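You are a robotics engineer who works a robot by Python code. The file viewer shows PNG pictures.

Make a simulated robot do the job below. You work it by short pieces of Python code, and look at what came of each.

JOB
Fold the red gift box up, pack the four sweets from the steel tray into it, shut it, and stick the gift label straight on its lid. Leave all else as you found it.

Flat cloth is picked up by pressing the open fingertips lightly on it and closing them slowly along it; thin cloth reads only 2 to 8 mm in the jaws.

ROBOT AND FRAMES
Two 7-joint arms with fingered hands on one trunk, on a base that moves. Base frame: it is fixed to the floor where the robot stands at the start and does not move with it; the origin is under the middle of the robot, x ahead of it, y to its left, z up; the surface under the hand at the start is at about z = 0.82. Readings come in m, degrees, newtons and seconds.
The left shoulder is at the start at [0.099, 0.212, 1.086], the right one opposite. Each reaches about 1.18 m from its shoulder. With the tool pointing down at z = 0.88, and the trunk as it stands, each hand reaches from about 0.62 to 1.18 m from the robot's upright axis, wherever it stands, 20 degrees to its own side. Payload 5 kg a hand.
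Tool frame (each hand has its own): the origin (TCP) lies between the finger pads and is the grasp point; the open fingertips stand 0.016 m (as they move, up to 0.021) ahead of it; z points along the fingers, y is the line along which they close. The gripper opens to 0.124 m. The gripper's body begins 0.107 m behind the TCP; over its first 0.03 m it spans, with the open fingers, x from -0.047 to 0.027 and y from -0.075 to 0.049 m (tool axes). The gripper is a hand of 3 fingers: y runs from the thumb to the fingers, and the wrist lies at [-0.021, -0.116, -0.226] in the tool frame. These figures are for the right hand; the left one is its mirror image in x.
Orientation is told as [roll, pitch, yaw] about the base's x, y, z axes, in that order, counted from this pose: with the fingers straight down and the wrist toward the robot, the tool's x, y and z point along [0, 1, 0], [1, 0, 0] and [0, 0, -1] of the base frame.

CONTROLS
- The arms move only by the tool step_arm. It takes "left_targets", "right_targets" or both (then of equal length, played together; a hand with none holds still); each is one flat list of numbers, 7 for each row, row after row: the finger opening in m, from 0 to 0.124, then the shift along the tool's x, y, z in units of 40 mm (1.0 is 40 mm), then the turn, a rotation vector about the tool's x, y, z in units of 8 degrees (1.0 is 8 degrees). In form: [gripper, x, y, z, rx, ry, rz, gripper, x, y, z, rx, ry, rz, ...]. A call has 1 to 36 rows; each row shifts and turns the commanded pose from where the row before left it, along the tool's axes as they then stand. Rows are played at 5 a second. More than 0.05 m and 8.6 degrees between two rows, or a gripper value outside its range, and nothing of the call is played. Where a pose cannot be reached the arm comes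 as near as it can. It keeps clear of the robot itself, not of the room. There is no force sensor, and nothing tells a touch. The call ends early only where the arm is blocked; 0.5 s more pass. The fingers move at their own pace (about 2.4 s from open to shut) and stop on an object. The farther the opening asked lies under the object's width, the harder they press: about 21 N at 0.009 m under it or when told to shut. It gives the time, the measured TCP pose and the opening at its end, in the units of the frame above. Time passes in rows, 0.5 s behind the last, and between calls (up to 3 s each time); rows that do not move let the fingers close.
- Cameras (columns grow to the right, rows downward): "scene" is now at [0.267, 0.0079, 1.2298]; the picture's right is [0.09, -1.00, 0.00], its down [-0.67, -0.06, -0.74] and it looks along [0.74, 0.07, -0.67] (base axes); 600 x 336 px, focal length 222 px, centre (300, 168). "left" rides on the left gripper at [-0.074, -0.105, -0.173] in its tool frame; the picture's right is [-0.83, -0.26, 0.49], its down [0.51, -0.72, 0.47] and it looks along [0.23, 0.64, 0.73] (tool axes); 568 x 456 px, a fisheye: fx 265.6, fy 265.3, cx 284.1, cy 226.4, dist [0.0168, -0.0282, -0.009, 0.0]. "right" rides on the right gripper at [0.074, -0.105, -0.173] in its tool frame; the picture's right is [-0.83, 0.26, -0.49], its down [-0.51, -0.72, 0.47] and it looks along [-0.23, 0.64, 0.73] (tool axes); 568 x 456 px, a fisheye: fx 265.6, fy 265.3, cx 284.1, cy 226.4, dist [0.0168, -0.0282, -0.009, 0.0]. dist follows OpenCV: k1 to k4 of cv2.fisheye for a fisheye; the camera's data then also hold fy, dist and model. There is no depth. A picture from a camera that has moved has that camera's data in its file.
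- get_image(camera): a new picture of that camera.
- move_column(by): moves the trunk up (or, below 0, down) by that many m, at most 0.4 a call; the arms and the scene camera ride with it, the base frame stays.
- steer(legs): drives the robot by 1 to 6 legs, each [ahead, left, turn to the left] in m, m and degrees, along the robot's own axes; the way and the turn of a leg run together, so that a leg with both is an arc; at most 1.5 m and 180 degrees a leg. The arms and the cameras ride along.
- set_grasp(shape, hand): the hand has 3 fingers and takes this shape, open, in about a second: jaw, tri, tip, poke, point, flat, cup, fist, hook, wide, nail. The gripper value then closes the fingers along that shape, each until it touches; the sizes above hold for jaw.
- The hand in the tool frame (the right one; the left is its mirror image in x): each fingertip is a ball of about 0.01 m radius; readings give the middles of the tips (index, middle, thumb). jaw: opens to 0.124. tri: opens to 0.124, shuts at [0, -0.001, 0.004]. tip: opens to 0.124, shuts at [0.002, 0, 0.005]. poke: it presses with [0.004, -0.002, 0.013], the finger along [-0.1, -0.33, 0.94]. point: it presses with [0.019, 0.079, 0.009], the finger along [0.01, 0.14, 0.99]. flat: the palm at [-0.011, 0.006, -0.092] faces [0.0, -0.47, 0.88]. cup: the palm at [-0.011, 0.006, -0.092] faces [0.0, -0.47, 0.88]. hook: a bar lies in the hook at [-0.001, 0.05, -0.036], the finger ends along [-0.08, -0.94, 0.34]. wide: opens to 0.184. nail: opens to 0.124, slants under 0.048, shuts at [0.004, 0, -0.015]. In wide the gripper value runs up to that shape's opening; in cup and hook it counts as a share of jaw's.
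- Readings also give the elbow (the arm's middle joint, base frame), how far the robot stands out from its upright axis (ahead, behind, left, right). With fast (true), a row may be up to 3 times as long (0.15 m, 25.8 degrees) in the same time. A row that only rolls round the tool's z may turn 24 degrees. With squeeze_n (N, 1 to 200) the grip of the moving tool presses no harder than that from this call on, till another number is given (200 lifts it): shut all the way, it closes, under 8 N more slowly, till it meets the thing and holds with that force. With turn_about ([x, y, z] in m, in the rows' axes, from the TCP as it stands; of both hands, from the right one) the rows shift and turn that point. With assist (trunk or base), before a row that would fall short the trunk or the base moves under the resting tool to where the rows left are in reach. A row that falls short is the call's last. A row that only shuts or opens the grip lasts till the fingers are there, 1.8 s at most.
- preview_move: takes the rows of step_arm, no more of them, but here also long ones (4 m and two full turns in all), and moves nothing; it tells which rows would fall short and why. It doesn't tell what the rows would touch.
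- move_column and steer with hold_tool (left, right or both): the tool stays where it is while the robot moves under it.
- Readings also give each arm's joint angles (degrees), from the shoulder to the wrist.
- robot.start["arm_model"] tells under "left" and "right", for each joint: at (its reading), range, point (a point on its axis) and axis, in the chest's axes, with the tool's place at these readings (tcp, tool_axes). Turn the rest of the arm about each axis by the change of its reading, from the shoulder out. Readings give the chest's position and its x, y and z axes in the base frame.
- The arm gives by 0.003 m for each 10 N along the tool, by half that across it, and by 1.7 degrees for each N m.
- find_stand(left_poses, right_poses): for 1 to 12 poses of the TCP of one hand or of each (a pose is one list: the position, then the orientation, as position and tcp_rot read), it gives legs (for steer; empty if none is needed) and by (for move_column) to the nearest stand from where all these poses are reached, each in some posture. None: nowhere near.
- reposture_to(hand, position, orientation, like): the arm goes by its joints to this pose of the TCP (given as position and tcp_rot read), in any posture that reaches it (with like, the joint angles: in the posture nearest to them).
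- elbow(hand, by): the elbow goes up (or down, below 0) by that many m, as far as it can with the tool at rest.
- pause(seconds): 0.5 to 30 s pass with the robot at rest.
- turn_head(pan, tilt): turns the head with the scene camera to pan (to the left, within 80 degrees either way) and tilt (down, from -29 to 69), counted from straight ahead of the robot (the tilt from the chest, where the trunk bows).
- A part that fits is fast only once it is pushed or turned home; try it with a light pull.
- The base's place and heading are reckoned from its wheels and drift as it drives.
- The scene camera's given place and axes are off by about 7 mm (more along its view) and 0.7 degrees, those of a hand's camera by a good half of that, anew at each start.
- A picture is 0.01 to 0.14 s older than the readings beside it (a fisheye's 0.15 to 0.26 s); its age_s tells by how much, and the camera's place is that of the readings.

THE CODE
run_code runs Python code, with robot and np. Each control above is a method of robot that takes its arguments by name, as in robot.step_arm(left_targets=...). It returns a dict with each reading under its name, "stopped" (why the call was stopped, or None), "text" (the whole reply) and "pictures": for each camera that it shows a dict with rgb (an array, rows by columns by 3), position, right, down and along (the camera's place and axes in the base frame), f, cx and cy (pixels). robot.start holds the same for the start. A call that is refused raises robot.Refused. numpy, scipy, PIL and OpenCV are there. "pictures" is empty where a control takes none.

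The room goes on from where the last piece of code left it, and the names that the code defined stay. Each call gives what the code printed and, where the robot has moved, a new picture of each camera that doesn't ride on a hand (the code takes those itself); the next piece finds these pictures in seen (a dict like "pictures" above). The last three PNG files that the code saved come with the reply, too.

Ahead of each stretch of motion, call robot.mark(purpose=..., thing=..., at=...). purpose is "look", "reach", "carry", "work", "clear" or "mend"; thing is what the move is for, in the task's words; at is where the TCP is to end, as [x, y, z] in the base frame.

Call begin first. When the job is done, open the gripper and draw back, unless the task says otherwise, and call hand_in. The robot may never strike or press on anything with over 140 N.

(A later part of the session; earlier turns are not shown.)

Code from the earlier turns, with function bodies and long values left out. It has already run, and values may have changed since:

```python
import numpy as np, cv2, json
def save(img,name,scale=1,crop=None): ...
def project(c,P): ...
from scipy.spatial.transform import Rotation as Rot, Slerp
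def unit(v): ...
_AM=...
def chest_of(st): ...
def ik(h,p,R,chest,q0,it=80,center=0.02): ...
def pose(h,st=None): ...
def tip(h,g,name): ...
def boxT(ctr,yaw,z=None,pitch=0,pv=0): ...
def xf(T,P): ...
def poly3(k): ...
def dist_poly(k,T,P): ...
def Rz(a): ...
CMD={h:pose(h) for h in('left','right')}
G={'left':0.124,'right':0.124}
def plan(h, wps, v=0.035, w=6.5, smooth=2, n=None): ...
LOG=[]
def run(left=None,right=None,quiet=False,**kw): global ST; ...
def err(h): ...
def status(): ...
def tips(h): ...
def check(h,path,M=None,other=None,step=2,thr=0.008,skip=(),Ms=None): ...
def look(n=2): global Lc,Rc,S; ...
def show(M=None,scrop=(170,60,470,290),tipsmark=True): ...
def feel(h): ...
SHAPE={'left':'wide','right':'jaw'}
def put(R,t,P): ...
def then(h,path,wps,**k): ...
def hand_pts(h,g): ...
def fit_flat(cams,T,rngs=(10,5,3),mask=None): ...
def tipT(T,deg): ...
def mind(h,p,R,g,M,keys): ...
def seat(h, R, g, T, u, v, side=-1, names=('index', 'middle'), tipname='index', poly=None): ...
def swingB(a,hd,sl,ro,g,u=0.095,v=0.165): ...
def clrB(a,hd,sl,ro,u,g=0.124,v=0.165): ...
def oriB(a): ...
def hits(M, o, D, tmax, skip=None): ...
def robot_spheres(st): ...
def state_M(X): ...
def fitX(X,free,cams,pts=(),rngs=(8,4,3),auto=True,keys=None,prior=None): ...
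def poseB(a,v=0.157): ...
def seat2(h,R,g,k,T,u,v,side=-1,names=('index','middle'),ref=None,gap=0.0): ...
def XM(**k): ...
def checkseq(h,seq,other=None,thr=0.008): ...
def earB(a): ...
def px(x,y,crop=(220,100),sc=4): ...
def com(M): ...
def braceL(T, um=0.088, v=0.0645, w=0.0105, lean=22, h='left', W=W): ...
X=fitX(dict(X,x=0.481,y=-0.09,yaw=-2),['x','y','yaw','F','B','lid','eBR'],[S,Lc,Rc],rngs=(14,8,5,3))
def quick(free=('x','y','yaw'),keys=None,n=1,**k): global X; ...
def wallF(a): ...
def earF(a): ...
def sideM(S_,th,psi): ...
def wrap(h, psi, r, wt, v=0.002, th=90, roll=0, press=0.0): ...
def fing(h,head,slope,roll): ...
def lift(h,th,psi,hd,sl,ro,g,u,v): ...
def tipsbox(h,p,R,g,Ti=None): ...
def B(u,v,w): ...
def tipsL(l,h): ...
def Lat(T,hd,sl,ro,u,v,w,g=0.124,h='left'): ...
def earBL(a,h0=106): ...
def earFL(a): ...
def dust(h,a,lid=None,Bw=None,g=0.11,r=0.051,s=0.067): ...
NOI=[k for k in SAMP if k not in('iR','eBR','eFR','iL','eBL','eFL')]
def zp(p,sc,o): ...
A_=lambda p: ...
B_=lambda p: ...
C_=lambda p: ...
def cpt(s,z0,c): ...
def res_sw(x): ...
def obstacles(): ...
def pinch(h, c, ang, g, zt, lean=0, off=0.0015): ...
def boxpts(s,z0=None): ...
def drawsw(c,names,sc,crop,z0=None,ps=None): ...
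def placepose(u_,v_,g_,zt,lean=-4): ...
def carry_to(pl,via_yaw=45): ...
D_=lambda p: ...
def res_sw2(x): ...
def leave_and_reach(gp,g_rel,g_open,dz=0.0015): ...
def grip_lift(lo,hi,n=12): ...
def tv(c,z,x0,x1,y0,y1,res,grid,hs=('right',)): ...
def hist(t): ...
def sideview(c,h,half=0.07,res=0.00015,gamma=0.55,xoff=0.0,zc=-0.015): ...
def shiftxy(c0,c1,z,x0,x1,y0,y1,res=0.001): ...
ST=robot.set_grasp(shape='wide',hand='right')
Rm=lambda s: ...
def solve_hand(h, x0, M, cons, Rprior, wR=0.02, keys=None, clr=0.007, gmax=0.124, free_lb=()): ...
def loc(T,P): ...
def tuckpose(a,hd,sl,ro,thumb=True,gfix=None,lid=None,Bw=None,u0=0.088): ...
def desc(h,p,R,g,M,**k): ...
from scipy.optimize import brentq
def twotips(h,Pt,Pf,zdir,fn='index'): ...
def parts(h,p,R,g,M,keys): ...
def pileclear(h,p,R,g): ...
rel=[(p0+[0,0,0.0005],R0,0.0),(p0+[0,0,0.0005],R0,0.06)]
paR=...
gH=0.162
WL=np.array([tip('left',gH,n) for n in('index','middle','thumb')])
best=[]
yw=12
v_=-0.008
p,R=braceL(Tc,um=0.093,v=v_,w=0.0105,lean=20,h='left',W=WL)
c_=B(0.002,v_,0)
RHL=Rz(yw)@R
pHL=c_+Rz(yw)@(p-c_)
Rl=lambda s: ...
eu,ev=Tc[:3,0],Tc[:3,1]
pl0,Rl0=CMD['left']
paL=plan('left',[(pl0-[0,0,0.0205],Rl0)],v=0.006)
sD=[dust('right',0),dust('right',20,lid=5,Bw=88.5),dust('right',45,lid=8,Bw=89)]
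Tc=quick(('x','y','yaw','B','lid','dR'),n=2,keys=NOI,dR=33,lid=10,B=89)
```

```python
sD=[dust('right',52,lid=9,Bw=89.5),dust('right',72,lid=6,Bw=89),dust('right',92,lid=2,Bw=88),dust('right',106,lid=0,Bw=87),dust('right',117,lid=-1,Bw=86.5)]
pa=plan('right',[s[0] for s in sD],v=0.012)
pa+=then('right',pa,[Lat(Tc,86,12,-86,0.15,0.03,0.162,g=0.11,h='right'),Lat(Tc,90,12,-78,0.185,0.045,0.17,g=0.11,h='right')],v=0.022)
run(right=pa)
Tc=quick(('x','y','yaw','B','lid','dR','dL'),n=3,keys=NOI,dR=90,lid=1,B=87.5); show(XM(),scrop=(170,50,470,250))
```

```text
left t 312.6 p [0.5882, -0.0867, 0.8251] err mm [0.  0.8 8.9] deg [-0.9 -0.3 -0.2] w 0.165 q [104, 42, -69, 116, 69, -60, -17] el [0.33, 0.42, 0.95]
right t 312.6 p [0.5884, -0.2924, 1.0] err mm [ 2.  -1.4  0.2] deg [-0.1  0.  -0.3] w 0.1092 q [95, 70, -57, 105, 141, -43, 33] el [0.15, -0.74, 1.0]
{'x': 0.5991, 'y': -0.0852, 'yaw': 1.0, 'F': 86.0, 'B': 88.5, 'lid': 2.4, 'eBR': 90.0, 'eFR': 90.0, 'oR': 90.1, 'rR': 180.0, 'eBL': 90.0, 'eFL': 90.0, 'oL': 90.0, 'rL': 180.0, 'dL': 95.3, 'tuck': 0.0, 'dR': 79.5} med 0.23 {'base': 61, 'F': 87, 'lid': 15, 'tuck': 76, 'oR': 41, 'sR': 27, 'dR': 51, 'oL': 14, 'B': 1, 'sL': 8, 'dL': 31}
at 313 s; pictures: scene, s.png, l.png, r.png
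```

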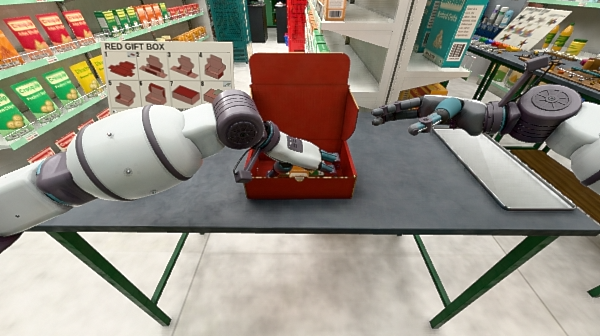

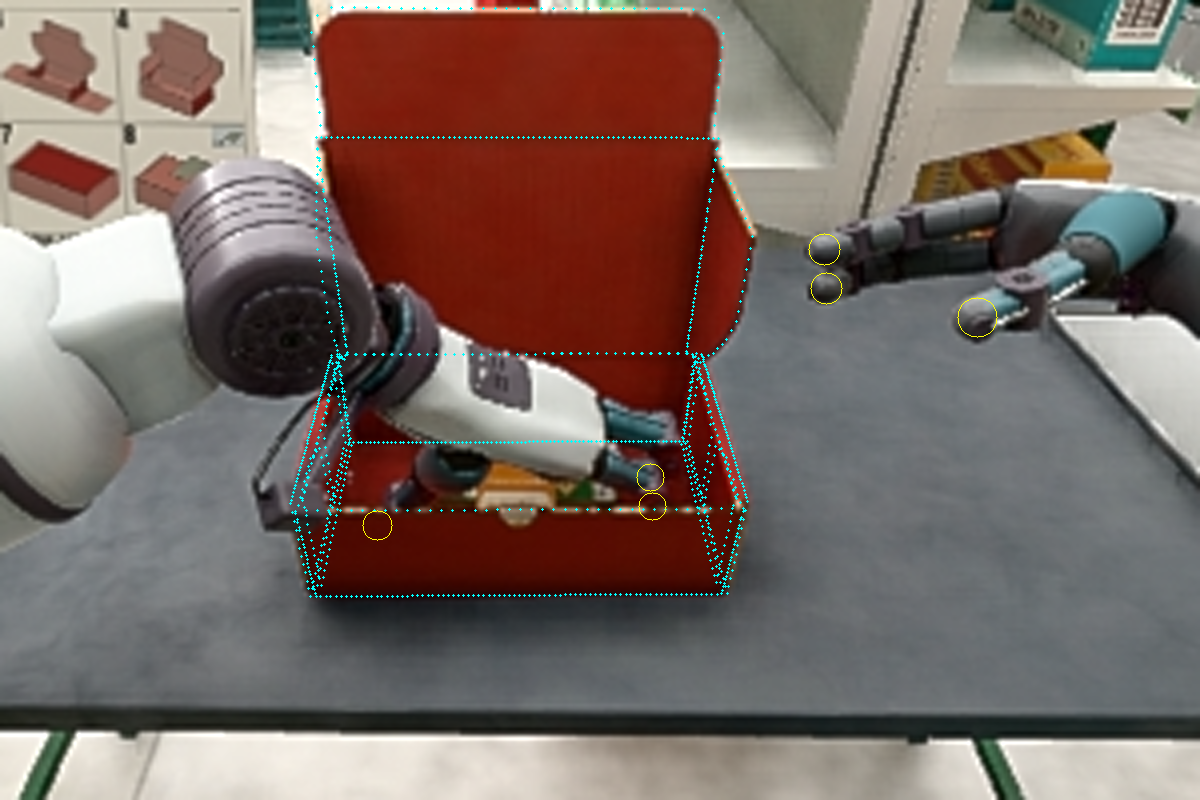

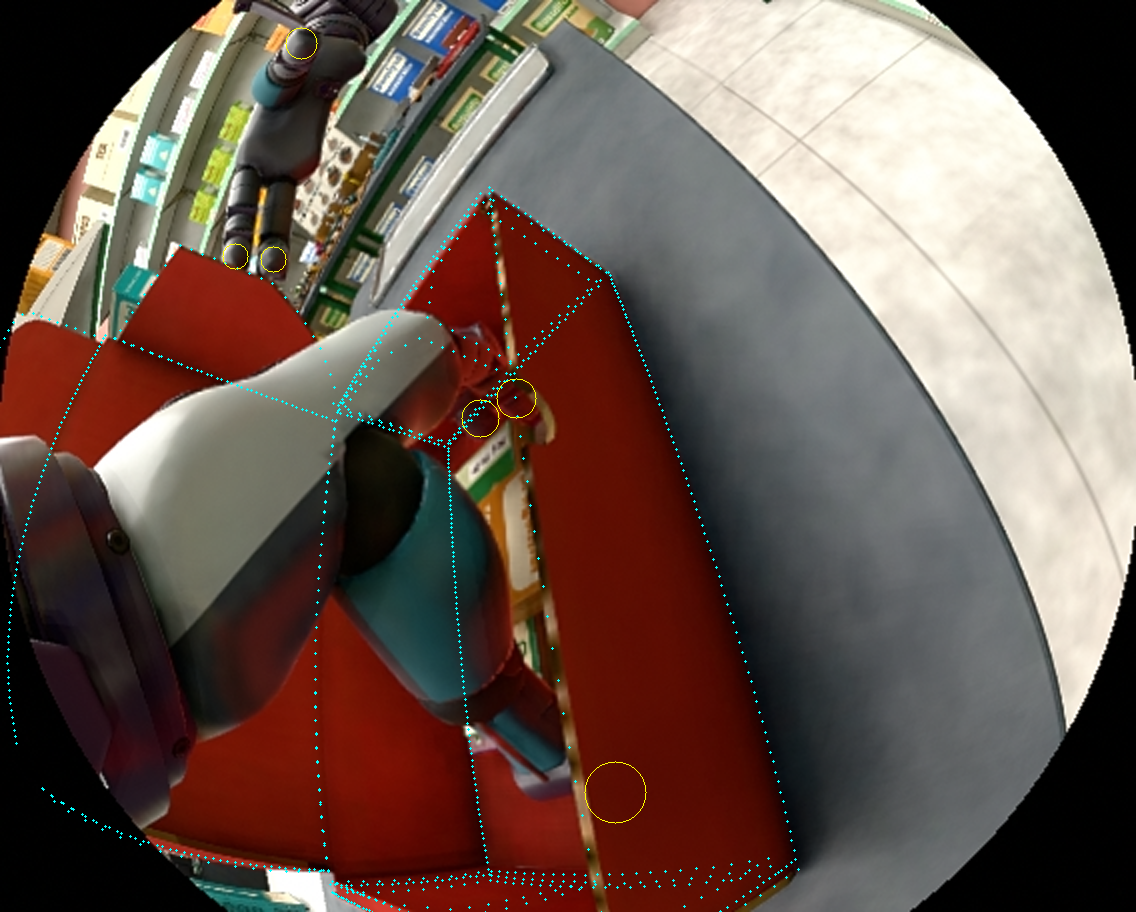

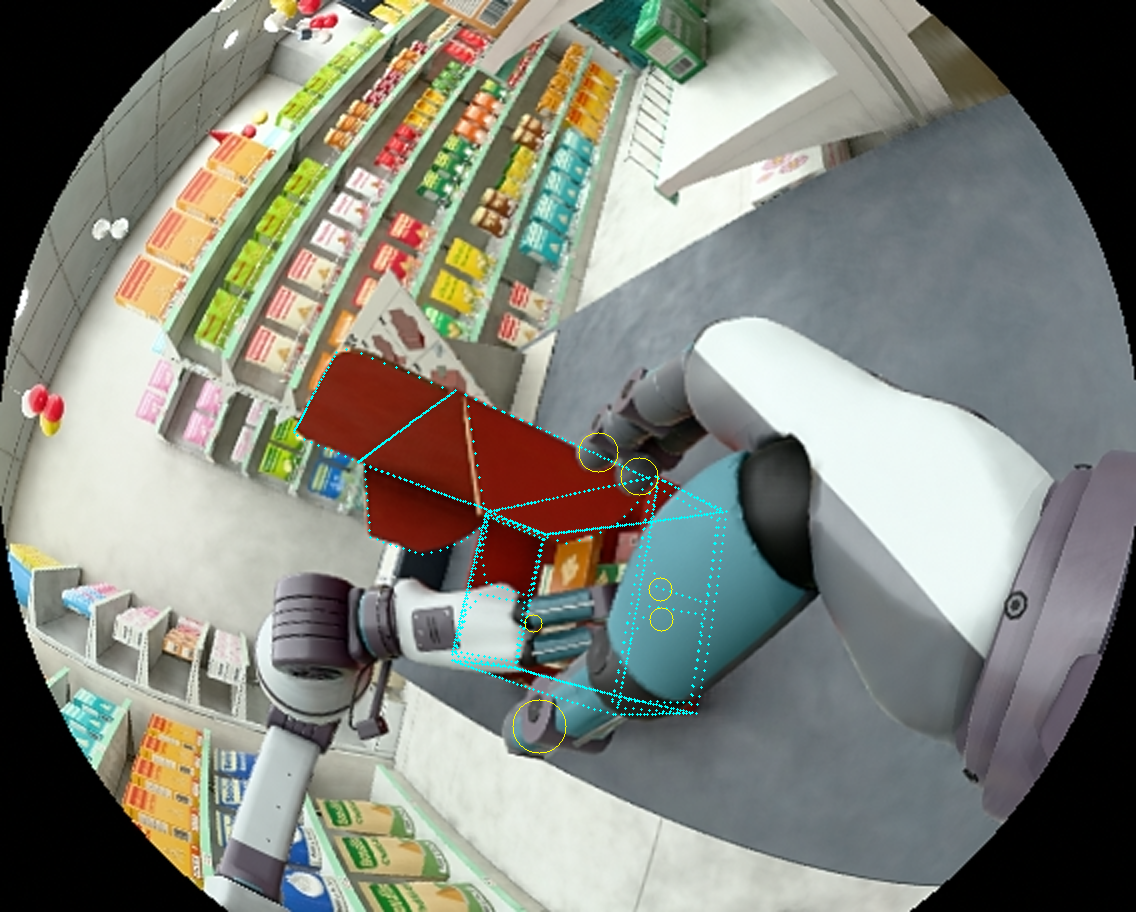

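```python
import inspect
S,Lc,Rc=look(1) if False else look()
print(X)
status()
show(XM(),scrop=(170,50,470,250))
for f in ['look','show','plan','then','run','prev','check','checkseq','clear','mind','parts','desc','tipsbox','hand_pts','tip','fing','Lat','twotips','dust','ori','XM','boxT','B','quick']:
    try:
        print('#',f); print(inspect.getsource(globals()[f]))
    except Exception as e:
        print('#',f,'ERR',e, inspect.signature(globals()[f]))
```

```text
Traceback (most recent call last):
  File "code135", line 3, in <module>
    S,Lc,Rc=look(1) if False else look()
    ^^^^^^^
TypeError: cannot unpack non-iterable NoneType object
at 313 s; pictures: none, as the robot has not moved
```

```python
import inspect
print(X)
status()
show(XM(),scrop=(170,50,470,250))
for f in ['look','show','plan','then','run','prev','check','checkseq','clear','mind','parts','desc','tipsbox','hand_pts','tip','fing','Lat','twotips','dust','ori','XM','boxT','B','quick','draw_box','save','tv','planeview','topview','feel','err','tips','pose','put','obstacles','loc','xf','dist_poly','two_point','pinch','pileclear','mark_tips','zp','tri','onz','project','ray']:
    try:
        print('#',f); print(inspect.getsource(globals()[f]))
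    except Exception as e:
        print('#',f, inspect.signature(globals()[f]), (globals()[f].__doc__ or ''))
```

```text
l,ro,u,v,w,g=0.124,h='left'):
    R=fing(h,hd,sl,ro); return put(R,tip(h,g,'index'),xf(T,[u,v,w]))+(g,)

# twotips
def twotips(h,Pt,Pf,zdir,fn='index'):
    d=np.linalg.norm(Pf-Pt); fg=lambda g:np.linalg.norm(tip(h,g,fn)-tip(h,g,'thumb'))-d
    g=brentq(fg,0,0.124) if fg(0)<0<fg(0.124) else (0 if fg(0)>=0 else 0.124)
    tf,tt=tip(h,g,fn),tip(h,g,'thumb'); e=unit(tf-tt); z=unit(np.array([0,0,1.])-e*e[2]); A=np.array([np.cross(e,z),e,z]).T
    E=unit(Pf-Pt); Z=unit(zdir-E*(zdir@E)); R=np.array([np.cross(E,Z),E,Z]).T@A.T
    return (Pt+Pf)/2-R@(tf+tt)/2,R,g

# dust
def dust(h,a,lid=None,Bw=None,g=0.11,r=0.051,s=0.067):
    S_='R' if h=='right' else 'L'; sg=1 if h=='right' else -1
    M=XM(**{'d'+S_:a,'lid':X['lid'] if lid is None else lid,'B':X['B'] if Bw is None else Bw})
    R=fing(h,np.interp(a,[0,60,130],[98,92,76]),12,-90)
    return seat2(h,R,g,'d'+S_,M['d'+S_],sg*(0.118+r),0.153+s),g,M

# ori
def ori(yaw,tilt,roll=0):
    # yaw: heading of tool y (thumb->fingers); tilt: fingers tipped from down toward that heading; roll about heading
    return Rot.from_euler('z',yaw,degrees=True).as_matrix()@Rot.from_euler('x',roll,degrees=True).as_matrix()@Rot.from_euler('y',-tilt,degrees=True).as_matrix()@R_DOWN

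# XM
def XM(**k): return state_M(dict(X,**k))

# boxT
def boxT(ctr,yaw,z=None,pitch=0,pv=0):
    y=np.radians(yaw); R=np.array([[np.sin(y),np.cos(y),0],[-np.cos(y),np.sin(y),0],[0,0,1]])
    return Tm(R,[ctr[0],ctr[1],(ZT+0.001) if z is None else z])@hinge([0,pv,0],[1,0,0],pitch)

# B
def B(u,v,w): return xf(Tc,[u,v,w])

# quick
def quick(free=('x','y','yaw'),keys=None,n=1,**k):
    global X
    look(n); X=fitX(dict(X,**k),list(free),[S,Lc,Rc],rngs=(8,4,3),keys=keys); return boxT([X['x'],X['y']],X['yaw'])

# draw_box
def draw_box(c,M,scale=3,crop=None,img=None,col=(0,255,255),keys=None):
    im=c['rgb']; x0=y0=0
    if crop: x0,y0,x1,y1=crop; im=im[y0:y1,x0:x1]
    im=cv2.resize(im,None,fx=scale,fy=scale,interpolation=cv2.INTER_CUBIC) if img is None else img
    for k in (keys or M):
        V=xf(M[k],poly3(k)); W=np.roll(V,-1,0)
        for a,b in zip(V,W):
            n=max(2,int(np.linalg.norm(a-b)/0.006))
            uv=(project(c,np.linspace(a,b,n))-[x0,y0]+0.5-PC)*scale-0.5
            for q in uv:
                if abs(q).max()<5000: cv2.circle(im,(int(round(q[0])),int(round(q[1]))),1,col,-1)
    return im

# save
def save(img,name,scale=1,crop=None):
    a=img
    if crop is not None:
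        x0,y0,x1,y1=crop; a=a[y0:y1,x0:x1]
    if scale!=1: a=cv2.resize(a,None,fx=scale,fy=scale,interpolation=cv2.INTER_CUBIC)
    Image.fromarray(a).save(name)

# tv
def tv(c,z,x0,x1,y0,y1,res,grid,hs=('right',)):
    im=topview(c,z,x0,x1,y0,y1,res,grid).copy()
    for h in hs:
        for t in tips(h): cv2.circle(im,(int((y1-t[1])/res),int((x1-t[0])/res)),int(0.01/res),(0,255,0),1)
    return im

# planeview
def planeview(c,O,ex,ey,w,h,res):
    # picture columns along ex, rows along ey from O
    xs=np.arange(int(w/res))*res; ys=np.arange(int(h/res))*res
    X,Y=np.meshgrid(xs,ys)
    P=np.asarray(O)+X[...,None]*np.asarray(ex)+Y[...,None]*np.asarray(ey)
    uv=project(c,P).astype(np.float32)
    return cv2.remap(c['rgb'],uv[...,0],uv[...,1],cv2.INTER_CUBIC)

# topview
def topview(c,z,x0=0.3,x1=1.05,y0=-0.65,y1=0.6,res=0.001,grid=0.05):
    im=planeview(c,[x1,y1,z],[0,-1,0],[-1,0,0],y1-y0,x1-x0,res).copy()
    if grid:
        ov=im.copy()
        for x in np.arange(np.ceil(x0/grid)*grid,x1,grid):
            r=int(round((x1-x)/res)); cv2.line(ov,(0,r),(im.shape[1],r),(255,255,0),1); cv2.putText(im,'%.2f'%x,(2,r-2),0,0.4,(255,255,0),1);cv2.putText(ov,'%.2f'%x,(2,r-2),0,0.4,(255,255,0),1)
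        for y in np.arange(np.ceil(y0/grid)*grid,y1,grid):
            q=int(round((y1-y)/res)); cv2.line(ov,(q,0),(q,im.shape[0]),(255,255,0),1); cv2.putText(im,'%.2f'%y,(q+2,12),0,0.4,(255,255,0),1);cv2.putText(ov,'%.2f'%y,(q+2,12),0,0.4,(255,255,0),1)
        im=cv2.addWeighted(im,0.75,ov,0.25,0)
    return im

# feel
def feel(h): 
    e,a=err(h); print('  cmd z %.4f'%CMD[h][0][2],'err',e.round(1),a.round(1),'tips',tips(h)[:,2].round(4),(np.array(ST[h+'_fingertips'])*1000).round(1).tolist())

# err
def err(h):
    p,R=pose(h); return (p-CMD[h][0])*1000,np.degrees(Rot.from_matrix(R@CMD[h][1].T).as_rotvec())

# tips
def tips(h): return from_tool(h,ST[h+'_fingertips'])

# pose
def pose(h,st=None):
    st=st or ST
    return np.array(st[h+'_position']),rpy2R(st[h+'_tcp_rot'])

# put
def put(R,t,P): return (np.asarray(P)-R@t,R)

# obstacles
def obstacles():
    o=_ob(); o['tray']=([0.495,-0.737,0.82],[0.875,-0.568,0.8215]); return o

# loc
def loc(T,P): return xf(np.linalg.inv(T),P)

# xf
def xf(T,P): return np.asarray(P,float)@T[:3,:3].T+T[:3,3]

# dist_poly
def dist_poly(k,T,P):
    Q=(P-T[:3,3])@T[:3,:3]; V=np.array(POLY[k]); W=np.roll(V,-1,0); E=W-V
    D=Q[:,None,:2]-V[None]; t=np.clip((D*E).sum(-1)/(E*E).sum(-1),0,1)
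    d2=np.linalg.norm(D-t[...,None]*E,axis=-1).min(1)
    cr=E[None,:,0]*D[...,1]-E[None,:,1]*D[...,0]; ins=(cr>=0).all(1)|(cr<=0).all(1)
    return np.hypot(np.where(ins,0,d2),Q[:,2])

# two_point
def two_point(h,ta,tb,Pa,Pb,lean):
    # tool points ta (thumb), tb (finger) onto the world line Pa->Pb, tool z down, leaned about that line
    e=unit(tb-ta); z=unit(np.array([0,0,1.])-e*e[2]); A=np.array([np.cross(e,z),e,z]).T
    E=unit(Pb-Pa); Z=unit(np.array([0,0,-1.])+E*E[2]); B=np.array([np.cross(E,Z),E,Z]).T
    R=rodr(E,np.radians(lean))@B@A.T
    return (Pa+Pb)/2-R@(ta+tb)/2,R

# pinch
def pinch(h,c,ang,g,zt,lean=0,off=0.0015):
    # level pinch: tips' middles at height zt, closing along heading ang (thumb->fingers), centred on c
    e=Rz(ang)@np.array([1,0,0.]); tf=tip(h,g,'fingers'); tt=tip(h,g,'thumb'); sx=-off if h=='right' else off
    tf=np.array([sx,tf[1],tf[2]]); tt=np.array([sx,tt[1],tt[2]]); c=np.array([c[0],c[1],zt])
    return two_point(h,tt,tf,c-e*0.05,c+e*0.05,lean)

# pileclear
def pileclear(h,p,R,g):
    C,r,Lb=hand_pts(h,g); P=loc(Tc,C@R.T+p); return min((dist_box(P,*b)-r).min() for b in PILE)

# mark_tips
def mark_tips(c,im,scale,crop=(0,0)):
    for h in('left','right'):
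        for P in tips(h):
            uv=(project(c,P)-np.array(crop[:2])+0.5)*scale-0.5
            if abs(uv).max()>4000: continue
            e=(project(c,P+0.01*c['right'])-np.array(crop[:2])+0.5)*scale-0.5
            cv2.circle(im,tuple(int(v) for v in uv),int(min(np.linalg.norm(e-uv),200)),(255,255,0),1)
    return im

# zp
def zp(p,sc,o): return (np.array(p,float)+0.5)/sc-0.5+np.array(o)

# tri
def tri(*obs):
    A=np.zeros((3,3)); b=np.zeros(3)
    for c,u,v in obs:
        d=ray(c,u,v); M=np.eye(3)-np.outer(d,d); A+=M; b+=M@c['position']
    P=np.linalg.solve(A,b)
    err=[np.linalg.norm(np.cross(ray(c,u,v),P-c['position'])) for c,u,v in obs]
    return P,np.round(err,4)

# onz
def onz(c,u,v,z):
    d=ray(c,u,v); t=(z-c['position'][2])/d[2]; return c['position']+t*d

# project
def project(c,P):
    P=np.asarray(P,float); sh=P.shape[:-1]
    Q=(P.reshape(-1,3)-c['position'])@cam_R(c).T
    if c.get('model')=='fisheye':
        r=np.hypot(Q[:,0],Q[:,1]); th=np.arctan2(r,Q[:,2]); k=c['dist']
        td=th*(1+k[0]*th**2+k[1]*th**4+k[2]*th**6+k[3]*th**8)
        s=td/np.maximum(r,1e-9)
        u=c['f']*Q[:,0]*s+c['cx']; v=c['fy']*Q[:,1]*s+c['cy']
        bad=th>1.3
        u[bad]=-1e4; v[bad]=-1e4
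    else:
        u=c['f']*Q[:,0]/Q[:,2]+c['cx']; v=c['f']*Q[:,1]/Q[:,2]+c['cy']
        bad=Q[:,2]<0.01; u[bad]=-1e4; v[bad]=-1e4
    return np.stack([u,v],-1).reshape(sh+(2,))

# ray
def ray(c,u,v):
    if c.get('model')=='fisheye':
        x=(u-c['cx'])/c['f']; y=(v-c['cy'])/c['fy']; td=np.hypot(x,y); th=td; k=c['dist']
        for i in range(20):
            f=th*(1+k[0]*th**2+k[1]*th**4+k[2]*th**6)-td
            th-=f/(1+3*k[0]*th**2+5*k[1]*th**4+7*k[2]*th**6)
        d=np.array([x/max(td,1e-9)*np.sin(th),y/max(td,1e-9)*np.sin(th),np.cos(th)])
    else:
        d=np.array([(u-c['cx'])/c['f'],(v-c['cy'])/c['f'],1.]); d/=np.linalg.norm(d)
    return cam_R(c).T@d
at 313 s; pictures: s.png, l.png, r.png
```

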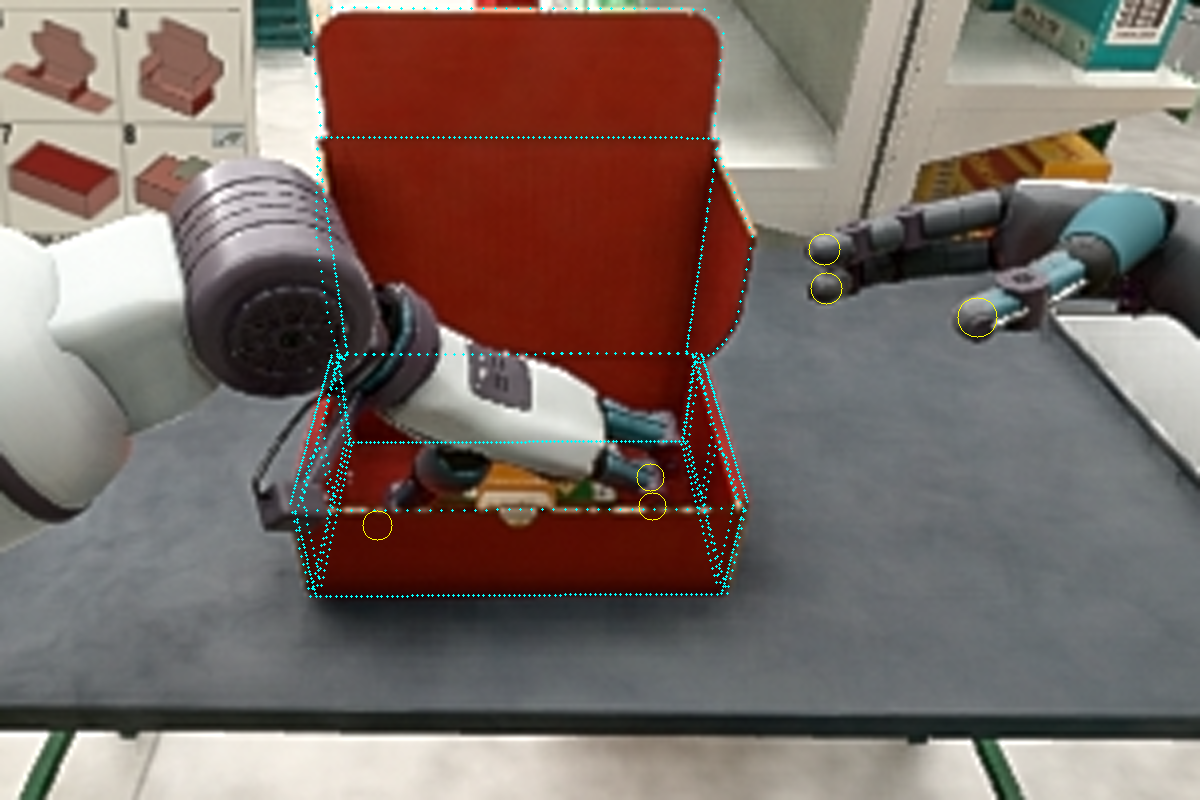

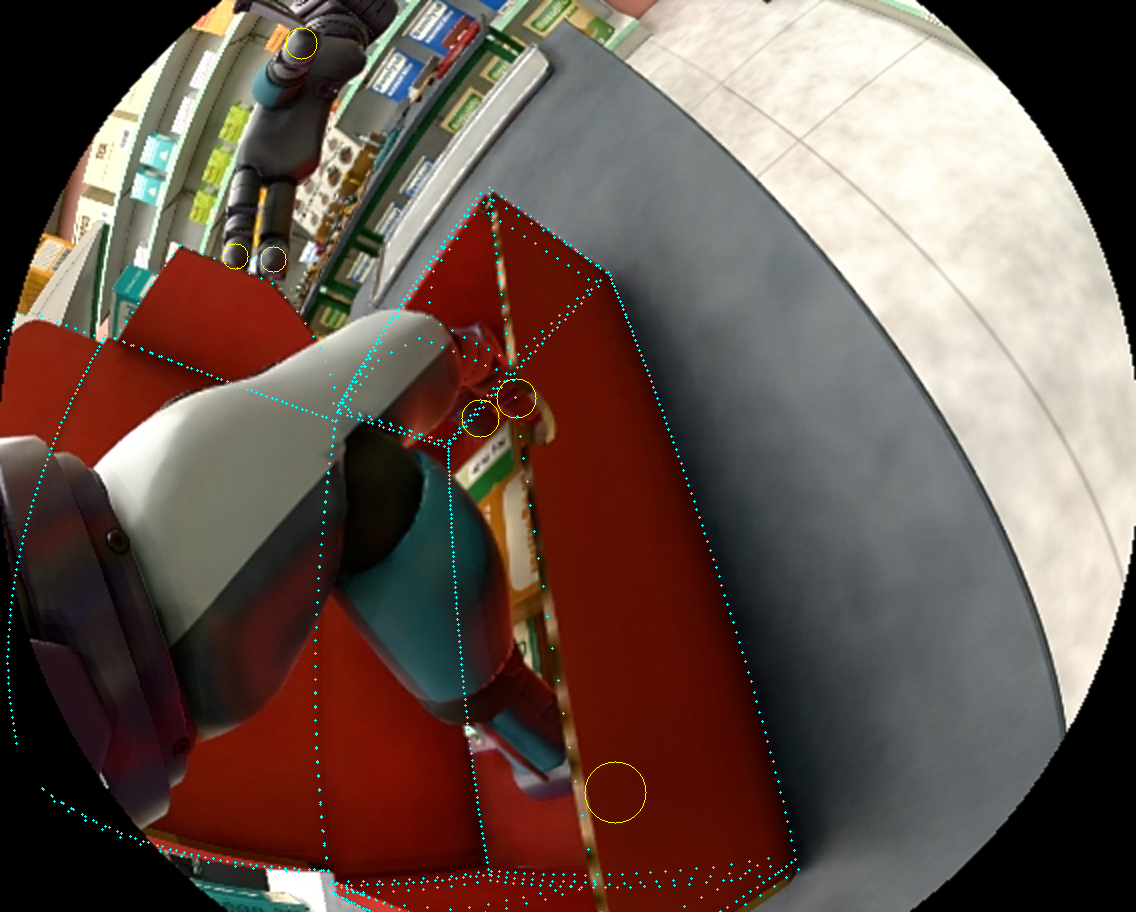

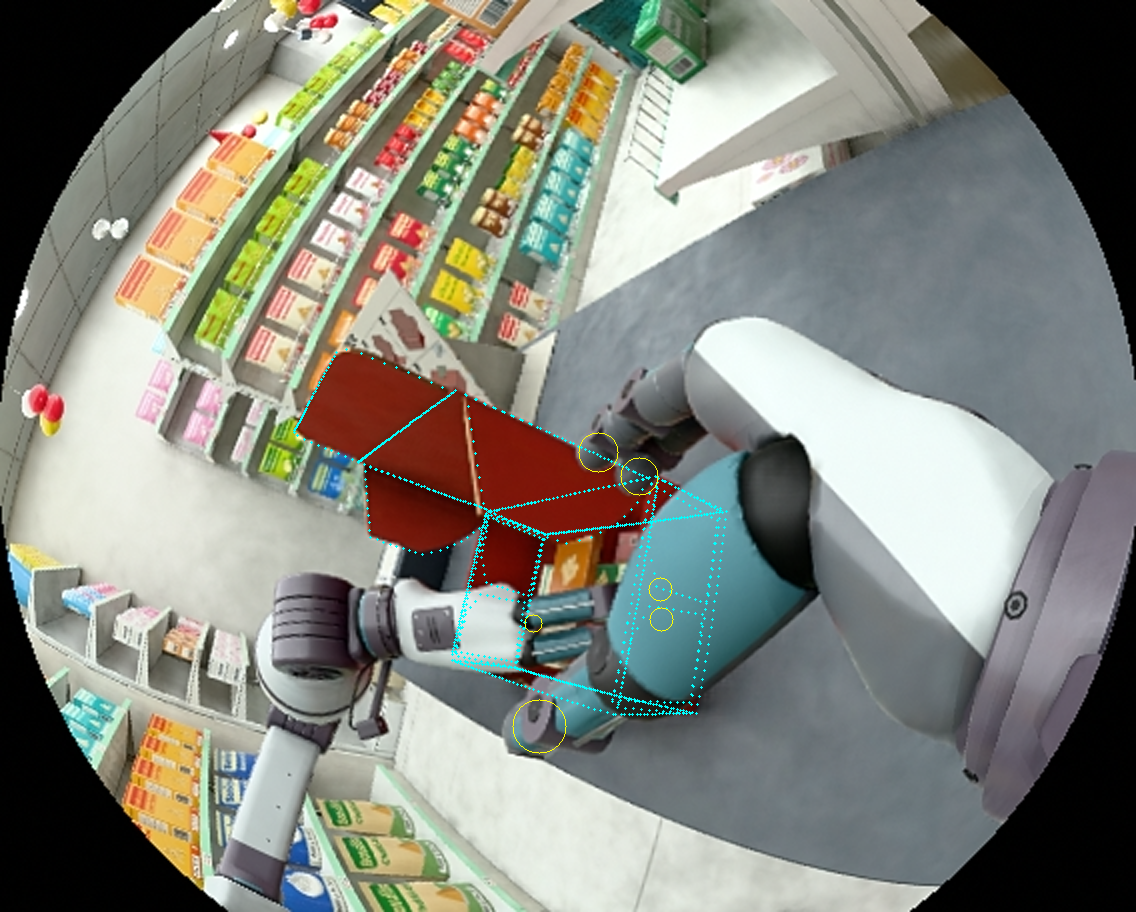

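```python
am=robot.start['arm_model']
print(am['right'].keys() if isinstance(am['right'],dict) else type(am['right']))
for h in('left','right'):
    try: print(h,[j['range'] for j in am[h]['joints']])
    except Exception as e: print(am[h]); break
M=XM(); Tc=boxT([X['x'],X['y']],X['yaw']); 
print('inner wall',loc(Tc,xf(M['iR'],poly3('iR'))).round(4))
print('dR',loc(Tc,xf(M['dR'],poly3('dR'))).round(4))
```

```text
dict_keys(['at', 'range', 'point', 'axis', 'slides', 'tcp', 'tool_axes'])
{'at': [72.38, 56.03, 4.76, 116.19, 60.06, -107.25, 19.88], 'range': [[-66.0, 170.0], [-23.0, 147.0], [-147.0, 147.0], [2.0, 144.0], [-164.0, 164.0], [-115.0, 115.0], [-172.0, 172.0]], 'point': [[0.02, 0.1279, 0.0], [0.02, 0.2117, 0.0], [0.0964, 0.3307, -0.0243], [0.2833, 0.6101, -0.0461], [0.3009, 0.5917, 0.0975], [0.2939, 0.4943, 0.3815], [0.3465, 0.4943, 0.3655]], 'axis': [[0.0, -1.0, 0.0], [0.3026, 0.0, 0.9531], [-0.5326, -0.8293, 0.1691], [0.8128, -0.5569, -0.1711], [0.0233, 0.3244, -0.9456], [-0.0988, -0.9405, -0.3251], [-0.957, 0.0002, 0.2901]], 'slides': [False, False, False, False, False, False, False], 'tcp': [0.5204, 0.4729, 0.2676], 'tool_axes': [[0.0002, 1.0, -0.0003], [0.8076, 0.0, 0.5897], [0.5897, -0.0003, -0.8076]]}
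inner wall [[ 0.1224 -0.073   0.0767]
 [ 0.1225 -0.07    0.0027]
 [ 0.1225  0.07    0.0027]
 [ 0.1224  0.073   0.0767]]
dR [[0.118  0.079  0.0782]
 [0.122  0.0572 0.0858]
 [0.1256 0.0373 0.1025]
 [0.1283 0.0222 0.1223]
 [0.13   0.013  0.1401]
 [0.13   0.0122 0.1941]
 [0.118  0.0767 0.2192]]
at 313 s; pictures: none, as the robot has not moved
```

```python
seq=[dust('right',a,lid=np.interp(a,[80,110],[2,-1]),Bw=np.interp(a,[80,110],[88.5,86.5])) for a in (80,92,104,116,127)]
for (p,R),g,M in seq: desc('right',p,R,g,M)
checkseq('right',seq)
print(CMD['right'][0], LOG[-1]['time'])
for l in LOG[-6:]: print(l['time'],l['right_position'],l['right_tcp_rot'],l['right_width'])
```

```text
[ 0.57  -0.244  0.972] g 0.11 z [-0.25  0.95 -0.2 ] y [ 0.97  0.24 -0.06] [[138.0, 30.0, 155.0], [142.0, 31.0, 131.0], [170.0, -96.0, 154.0]] ['dR/indextip:0']
[ 0.569 -0.23   0.974] g 0.11 z [-0.2   0.96 -0.2 ] y [ 0.98  0.2  -0.06] [[127.0, 30.0, 156.0], [131.0, 30.0, 133.0], [154.0, -97.0, 156.0]] ['dR/indextip:0']
[ 0.571 -0.216  0.975] g 0.11 z [-0.16  0.97 -0.2 ] y [ 0.99  0.15 -0.06] [[116.0, 33.0, 158.0], [120.0, 33.0, 134.0], [137.0, -96.0, 157.0]] ['dR/indextip:0']
[ 0.573 -0.202  0.976] g 0.11 z [-0.11  0.97 -0.2 ] y [ 0.99  0.1  -0.06] [[105.0, 36.0, 159.0], [109.0, 36.0, 135.0], [119.0, -94.0, 158.0]] ['dR/indextip:0']
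[ 0.575 -0.189  0.976] g 0.11 z [-0.07  0.98 -0.2 ] y [ 1.    0.06 -0.06] [[95.0, 39.0, 158.0], [99.0, 38.0, 135.0], [104.0, -91.0, 158.0]] ['dR/indextip:0']
  right 0 ['dR/indextip:0']
  right 1 ['dR/indextip:0']
  right 2 ['dR/indextip:0']
  right 3 ['dR/indextip:0']
  right 4 ['dR/indextip:0']
right 5 rows; end q [ 88.  67. -55. 120. 103. -19.  60.] elbow [ 0.15 -0.72  0.97]
[ 0.5863994 -0.2910261  0.9998491] 312.6
298.1 [0.6013, -0.086, 0.8673] [-3.6, -1.4, 90.7] 0.0414
300.0 [0.6002, -0.0859, 0.8672] [-3.6, -1.4, 90.7] 0.0623
305.1 [0.6489, -0.2833, 0.9712] [78.5, 3.3, 24.5] 0.1086
306.6 [0.6488, -0.2818, 0.972] [78.6, 3.1, 24.6] 0.1086
308.6 [0.5865, -0.274, 0.9687] [78.3, 3.2, 19.9] 0.1096
312.6 [0.5884, -0.2924, 1.0] [81.4, 14.7, 14.4] 0.1092
at 313 s; pictures: none, as the robot has not moved
```

```python
ch=chest_of(ST)
def margin(h,q):
    r=_AM[h]['rng']; return np.minimum(q-r[:,0],r[:,1]-q)
q0=np.array(ST['right_joint angles'])
for hd in (100,110,120):
  for sl in (-10,5,20):
    row=[]
    for ro in (0,-20,-40):
        R=fing('right',hd,sl,ro); p,_=put(R,tip('right',0.124,'thumb'),B(0.04,0.089,0.28))
        pth=plan('right',[(p,R,0.124)]); q=q0.copy()
        for a in pth: q,e,ea=ik('right',a[0],a[1],ch,q,it=25,center=0.005)
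        row.append('%s e%.0f m%.0f'%(q.round(0).astype(int).tolist(),e*1000,margin('right',q).min()))
    print(hd,sl,' | '.join(row))
```

```text
100 -10 [92, 31, -37, 82, 126, -79, 119] e0 m36 | [92, 29, -36, 80, 122, -73, 100] e0 m42 | [92, 27, -35, 78, 120, -67, 81] e0 m44
100 5 [103, 37, -49, 82, 123, -81, 120] e0 m34 | [102, 35, -48, 80, 119, -75, 101] e0 m40 | [102, 33, -46, 78, 117, -70, 82] e0 m45
100 20 [113, 39, -59, 82, 119, -85, 122] e0 m30 | [112, 38, -57, 80, 114, -80, 104] e0 m35 | [111, 36, -55, 78, 112, -74, 85] e0 m41
110 -10 [96, 28, -39, 74, 130, -89, 113] e0 m26 | [96, 26, -37, 72, 126, -84, 94] e0 m31 | [95, 23, -34, 70, 123, -79, 76] e0 m36
110 5 [106, 33, -51, 73, 127, -91, 112] e0 m24 | [104, 30, -47, 71, 122, -86, 94] e0 m29 | [104, 28, -44, 69, 120, -81, 75] e0 m34
110 20 [116, 35, -61, 73, 122, -93, 112] e0 m22 | [114, 33, -58, 71, 117, -88, 93] e0 m27 | [113, 31, -54, 69, 115, -83, 74] e0 m32
120 -10 [101, 25, -43, 65, 134, -100, 107] e0 m15 | [100, 22, -39, 63, 129, -95, 89] e0 m20 | [99, 19, -35, 61, 126, -90, 71] e0 m25
120 5 [110, 29, -55, 64, 130, -101, 104] e0 m14 | [108, 26, -50, 62, 125, -96, 86] e0 m19 | [107, 23, -46, 60, 123, -92, 67] e0 m23
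120 20 [119, 30, -65, 64, 125, -101, 102] e0 m14 | [117, 28, -60, 62, 120, -97, 83] e0 m18 | [115, 26, -55, 60, 118, -92, 65] e0 m23
at 313 s; pictures: none, as the robot has not moved
```

```python
def draw_hand(c,h,sc,cr,sel=('thumb','index','middle')):
    im=cv2.resize(c['rgb'][cr[1]:cr[3],cr[0]:cr[2]],None,fx=sc,fy=sc,interpolation=cv2.INTER_CUBIC)
    st=c['st']; p,R=pose(h,st); C,r,Lb=hand_pts(h,st[h+'_width']); P=C@R.T+p
    for a,b,l in zip(P,r,Lb):
        if not l.startswith(sel): continue
        uv=(project(c,a)-np.array(cr[:2])+0.5)*sc-0.5
        if abs(uv).max()>4000: continue
        d=unit(a-c['position']); e=unit(np.cross(d,c['down'])); e2=(project(c,a+b*e)-np.array(cr[:2])+0.5)*sc-0.5
        cv2.circle(im,tuple(int(v) for v in uv),int(min(np.linalg.norm(e2-uv),300)),(255,255,0),1)
    return im
a=cv2.resize(S['rgb'][85:150,365:480],None,fx=9,fy=9,interpolation=cv2.INTER_CUBIC)
save(np.vstack([a,draw_hand(S,'right',9,(365,85,480,150))]),'a.png')
a=cv2.resize(Rc['rgb'][250:400,230:400],None,fx=4,fy=4,interpolation=cv2.INTER_CUBIC)
save(np.hstack([a,draw_hand(Rc,'right',4,(230,250,400,400),('thumb',))]),'b.png')
a=cv2.resize(Lc['rgb'][0:150,100:210],None,fx=6,fy=6,interpolation=cv2.INTER_CUBIC)
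save(a,'c.png')
```

```text
at 313 s; pictures: a.png, b.png, c.png
```

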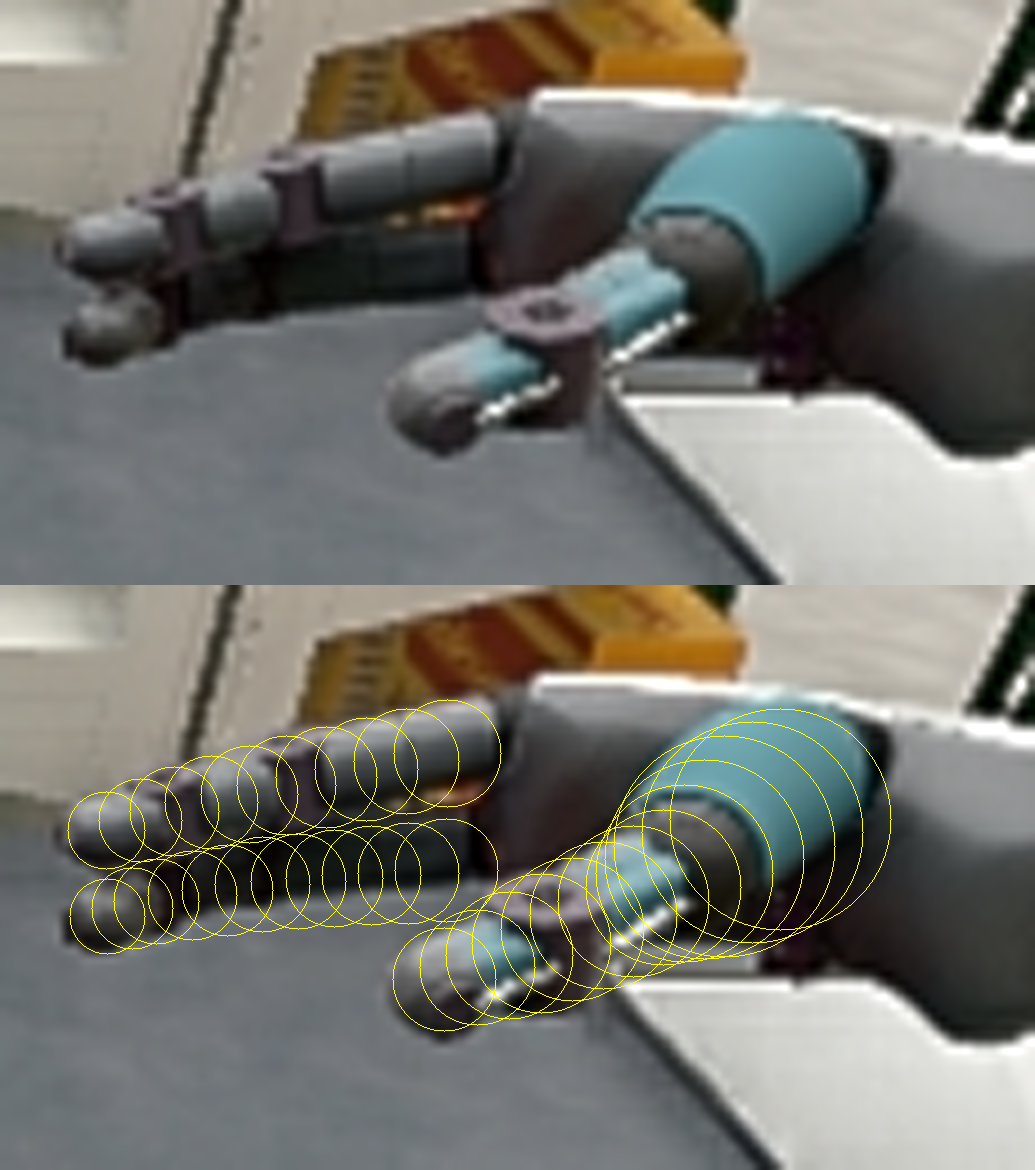

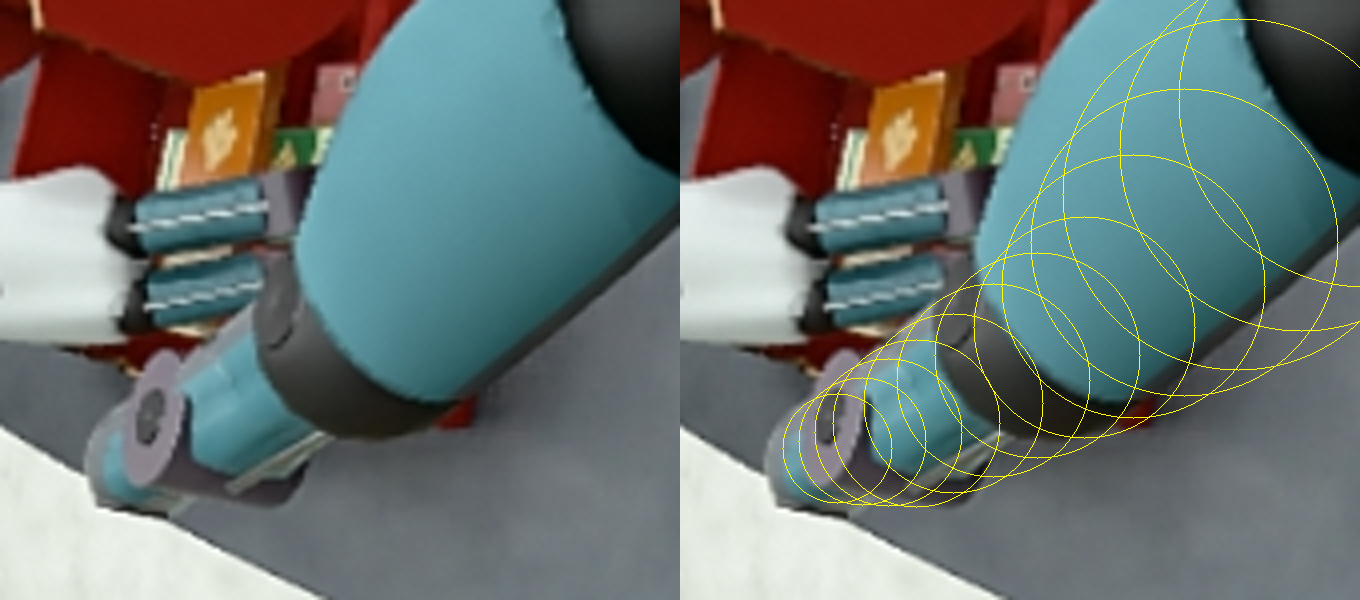

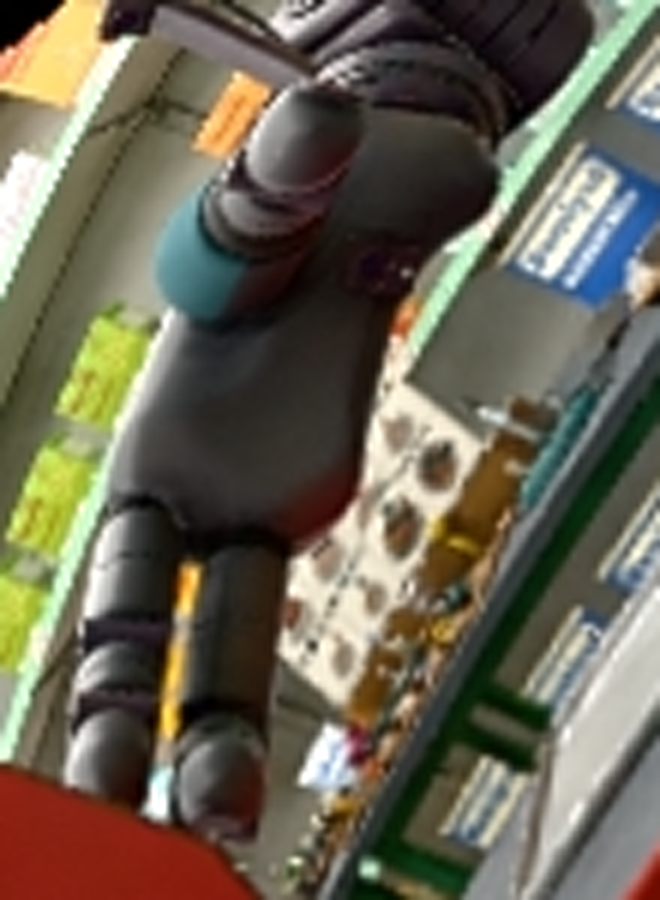

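```python
Tc=boxT([X['x'],X['y']],X['yaw']); Ti=np.linalg.inv(Tc)
def foldpose(th,hd,sl,g,ut=0.03,r=0.056,gapf=0.0,gapt=0.0,**over):
    M=XM(tuck=th,**dict(dict(dR=89),**over)); h='right'
    Pt=xf(M['tuck'],[ut,0.303+r,-(0.011+0.00125+gapt)]); tt=tip(h,g,'thumb')
    def mk(ro):
        R=fing(h,hd,sl,ro); return Pt-R@tt,R
    def f(ro):
        p,R=mk(ro); return min(-loc(M['lid'],p+R@tip(h,g,n))[2] for n in('index','middle'))-0.0115-gapf
    ro=brentq(f,-85,45); p,R=mk(ro); return p,R,g,M,ro
def rest_clear(h,p,R,g,M,keys=('lid','tuck','dR','B','oR','sR')):
    C,r,Lb=hand_pts(h,g); P=C@R.T+p
    dt=np.min([np.linalg.norm(C-tip(h,g,n),axis=1) for n in('index','middle','thumb')],0); m=dt>0.018
    best=(1,)
    for k in keys:
        d=(dist_poly(k,M[k],P)-r-0.00125); d[~m]=1; i=d.argmin()
        if d[i]<best[0]: best=(d[i],k,Lb[i])
    return best
for g in (0.124,0.145):
  for th in (0,20,60,102):
    print('g',g,'th',th)
    for hd in (110,120):
        row=[]
        for sl in (15,28,40,52):
            try:
                p,R,g_,M,ro=foldpose(th,hd,sl,g,ut=0.02)
            except Exception as e: row.append('-'); continue
            m=loc(M['lid'],p+R@tip('right',g,'middle')); c=rest_clear('right',p,R,g,M)
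            row.append('sl%d ro%.0f u%.0f s%.0f %s/%s %.0f'%(sl,ro,m[0]*1000,(m[1]-.153)*1000,c[1],c[2][:3],c[0]*1000))
        print('  ',hd,' | '.join(row))
```

```text
g 0.124 th 0
   110 sl15 ro-8 u14 s60 lid/mid 4 | sl28 ro-3 u49 s63 lid/mid 4 | sl40 ro1 u79 s73 lid/mid 3 | sl52 ro5 u106 s88 dR/mid 4
   120 sl15 ro-8 u13 s60 lid/mid 8 | sl28 ro-1 u51 s63 lid/mid 7 | sl40 ro6 u83 s74 lid/mid 6 | sl52 ro12 u110 s91 lid/mid 7
g 0.124 th 20
   110 sl15 ro-17 u6 s63 lid/mid 6 | sl28 ro-12 u42 s64 lid/mid 5 | sl40 ro-7 u73 s72 lid/mid 5 | sl52 ro-3 u101 s87 lid/mid 4
   120 sl15 ro-18 u1 s63 lid/mid 9 | sl28 ro-10 u40 s64 lid/mid 8 | sl40 ro-3 u73 s72 lid/mid 7 | sl52 ro3 u103 s88 dR/mid 6
g 0.124 th 60
   110 sl15 ro-33 u-10 s56 tuck/thu -3 | sl28 ro-28 u24 s53 tuck/thu 5 | sl40 ro-23 u56 s58 lid/mid 7 | sl52 ro-19 u86 s70 lid/mid 6
   120 sl15 ro-37 u-24 s60 tuck/thu 3 | sl28 ro-28 u15 s53 tuck/thu 6 | sl40 ro-20 u51 s57 tuck/thu 10 | sl52 ro-13 u84 s69 lid/mid 8
g 0.124 th 102
   110 sl15 ro-41 u-18 s27 lid/thu -21 | sl28 ro-36 u15 s22 lid/thu -19 | sl40 ro-31 u46 s24 lid/thu -10 | sl52 ro-26 u76 s35 tuck/thu 4
   120 sl15 ro-46 u-36 s35 tuck/thu -15 | sl28 ro-37 u1 s23 lid/thu -17 | sl40 ro-29 u37 s23 tuck/thu -8 | sl52 ro-21 u72 s33 tuck/thu 3
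g 0.145 th 0
   110 sl15 ro-7 u15 s39 lid/mid 4 | sl28 ro-2 u55 s42 lid/mid 4 | sl40 ro2 u89 s54 lid/mid 3 | sl52 ro6 u120 s72 tuck/thu 4
   120 sl15 ro-7 u14 s39 lid/mid 7 | sl28 ro0 u57 s43 lid/mid 7 | sl40 ro7 u93 s56 lid/mid 5 | sl52 ro13 u124 s75 tuck/thu 7
g 0.145 th 20
   110 sl15 ro-15 u7 s41 tuck/thu 5 | sl28 ro-10 u47 s43 lid/mid 5 | sl40 ro-5 u83 s53 lid/mid 4 | sl52 ro-1 u115 s71 tuck/thu 7
   120 sl15 ro-16 u2 s42 tuck/thu 8 | sl28 ro-8 u46 s43 lid/mid 8 | sl40 ro-1 u84 s54 lid/mid 7 | sl52 ro5 u117 s72 tuck/thu 10
g 0.145 th 60
   110 sl15 ro-29 u-9 s33 tuck/thu -11 | sl28 ro-23 u31 s31 tuck/thu -2 | sl40 ro-19 u67 s38 tuck/thu 4 | sl52 ro-14 u101 s53 dR/mid 5
   120 sl15 ro-31 u-22 s36 tuck/thu -2 | sl28 ro-23 u22 s30 tuck/thu 2 | sl40 ro-15 u63 s36 tuck/thu 5 | sl52 ro-9 u99 s52 lid/mid 7
g 0.145 th 102
   110 sl15 ro-35 u-16 s2 lid/thu -20 | sl28 ro-30 u22 s-2 lid/thu -20 | sl40 ro-25 u59 s3 lid/thu -23 | sl52 ro-21 u93 s17 tuck/thu -6
   120 sl15 ro-39 u-34 s8 lid/thu -16 | sl28 ro-30 u9 s-2 lid/thu -18 | sl40 ro-22 u51 s1 tuck/thu -18 | sl52 ro-15 u89 s15 lid/thu -7
at 313 s; pictures: none, as the robot has not moved
```

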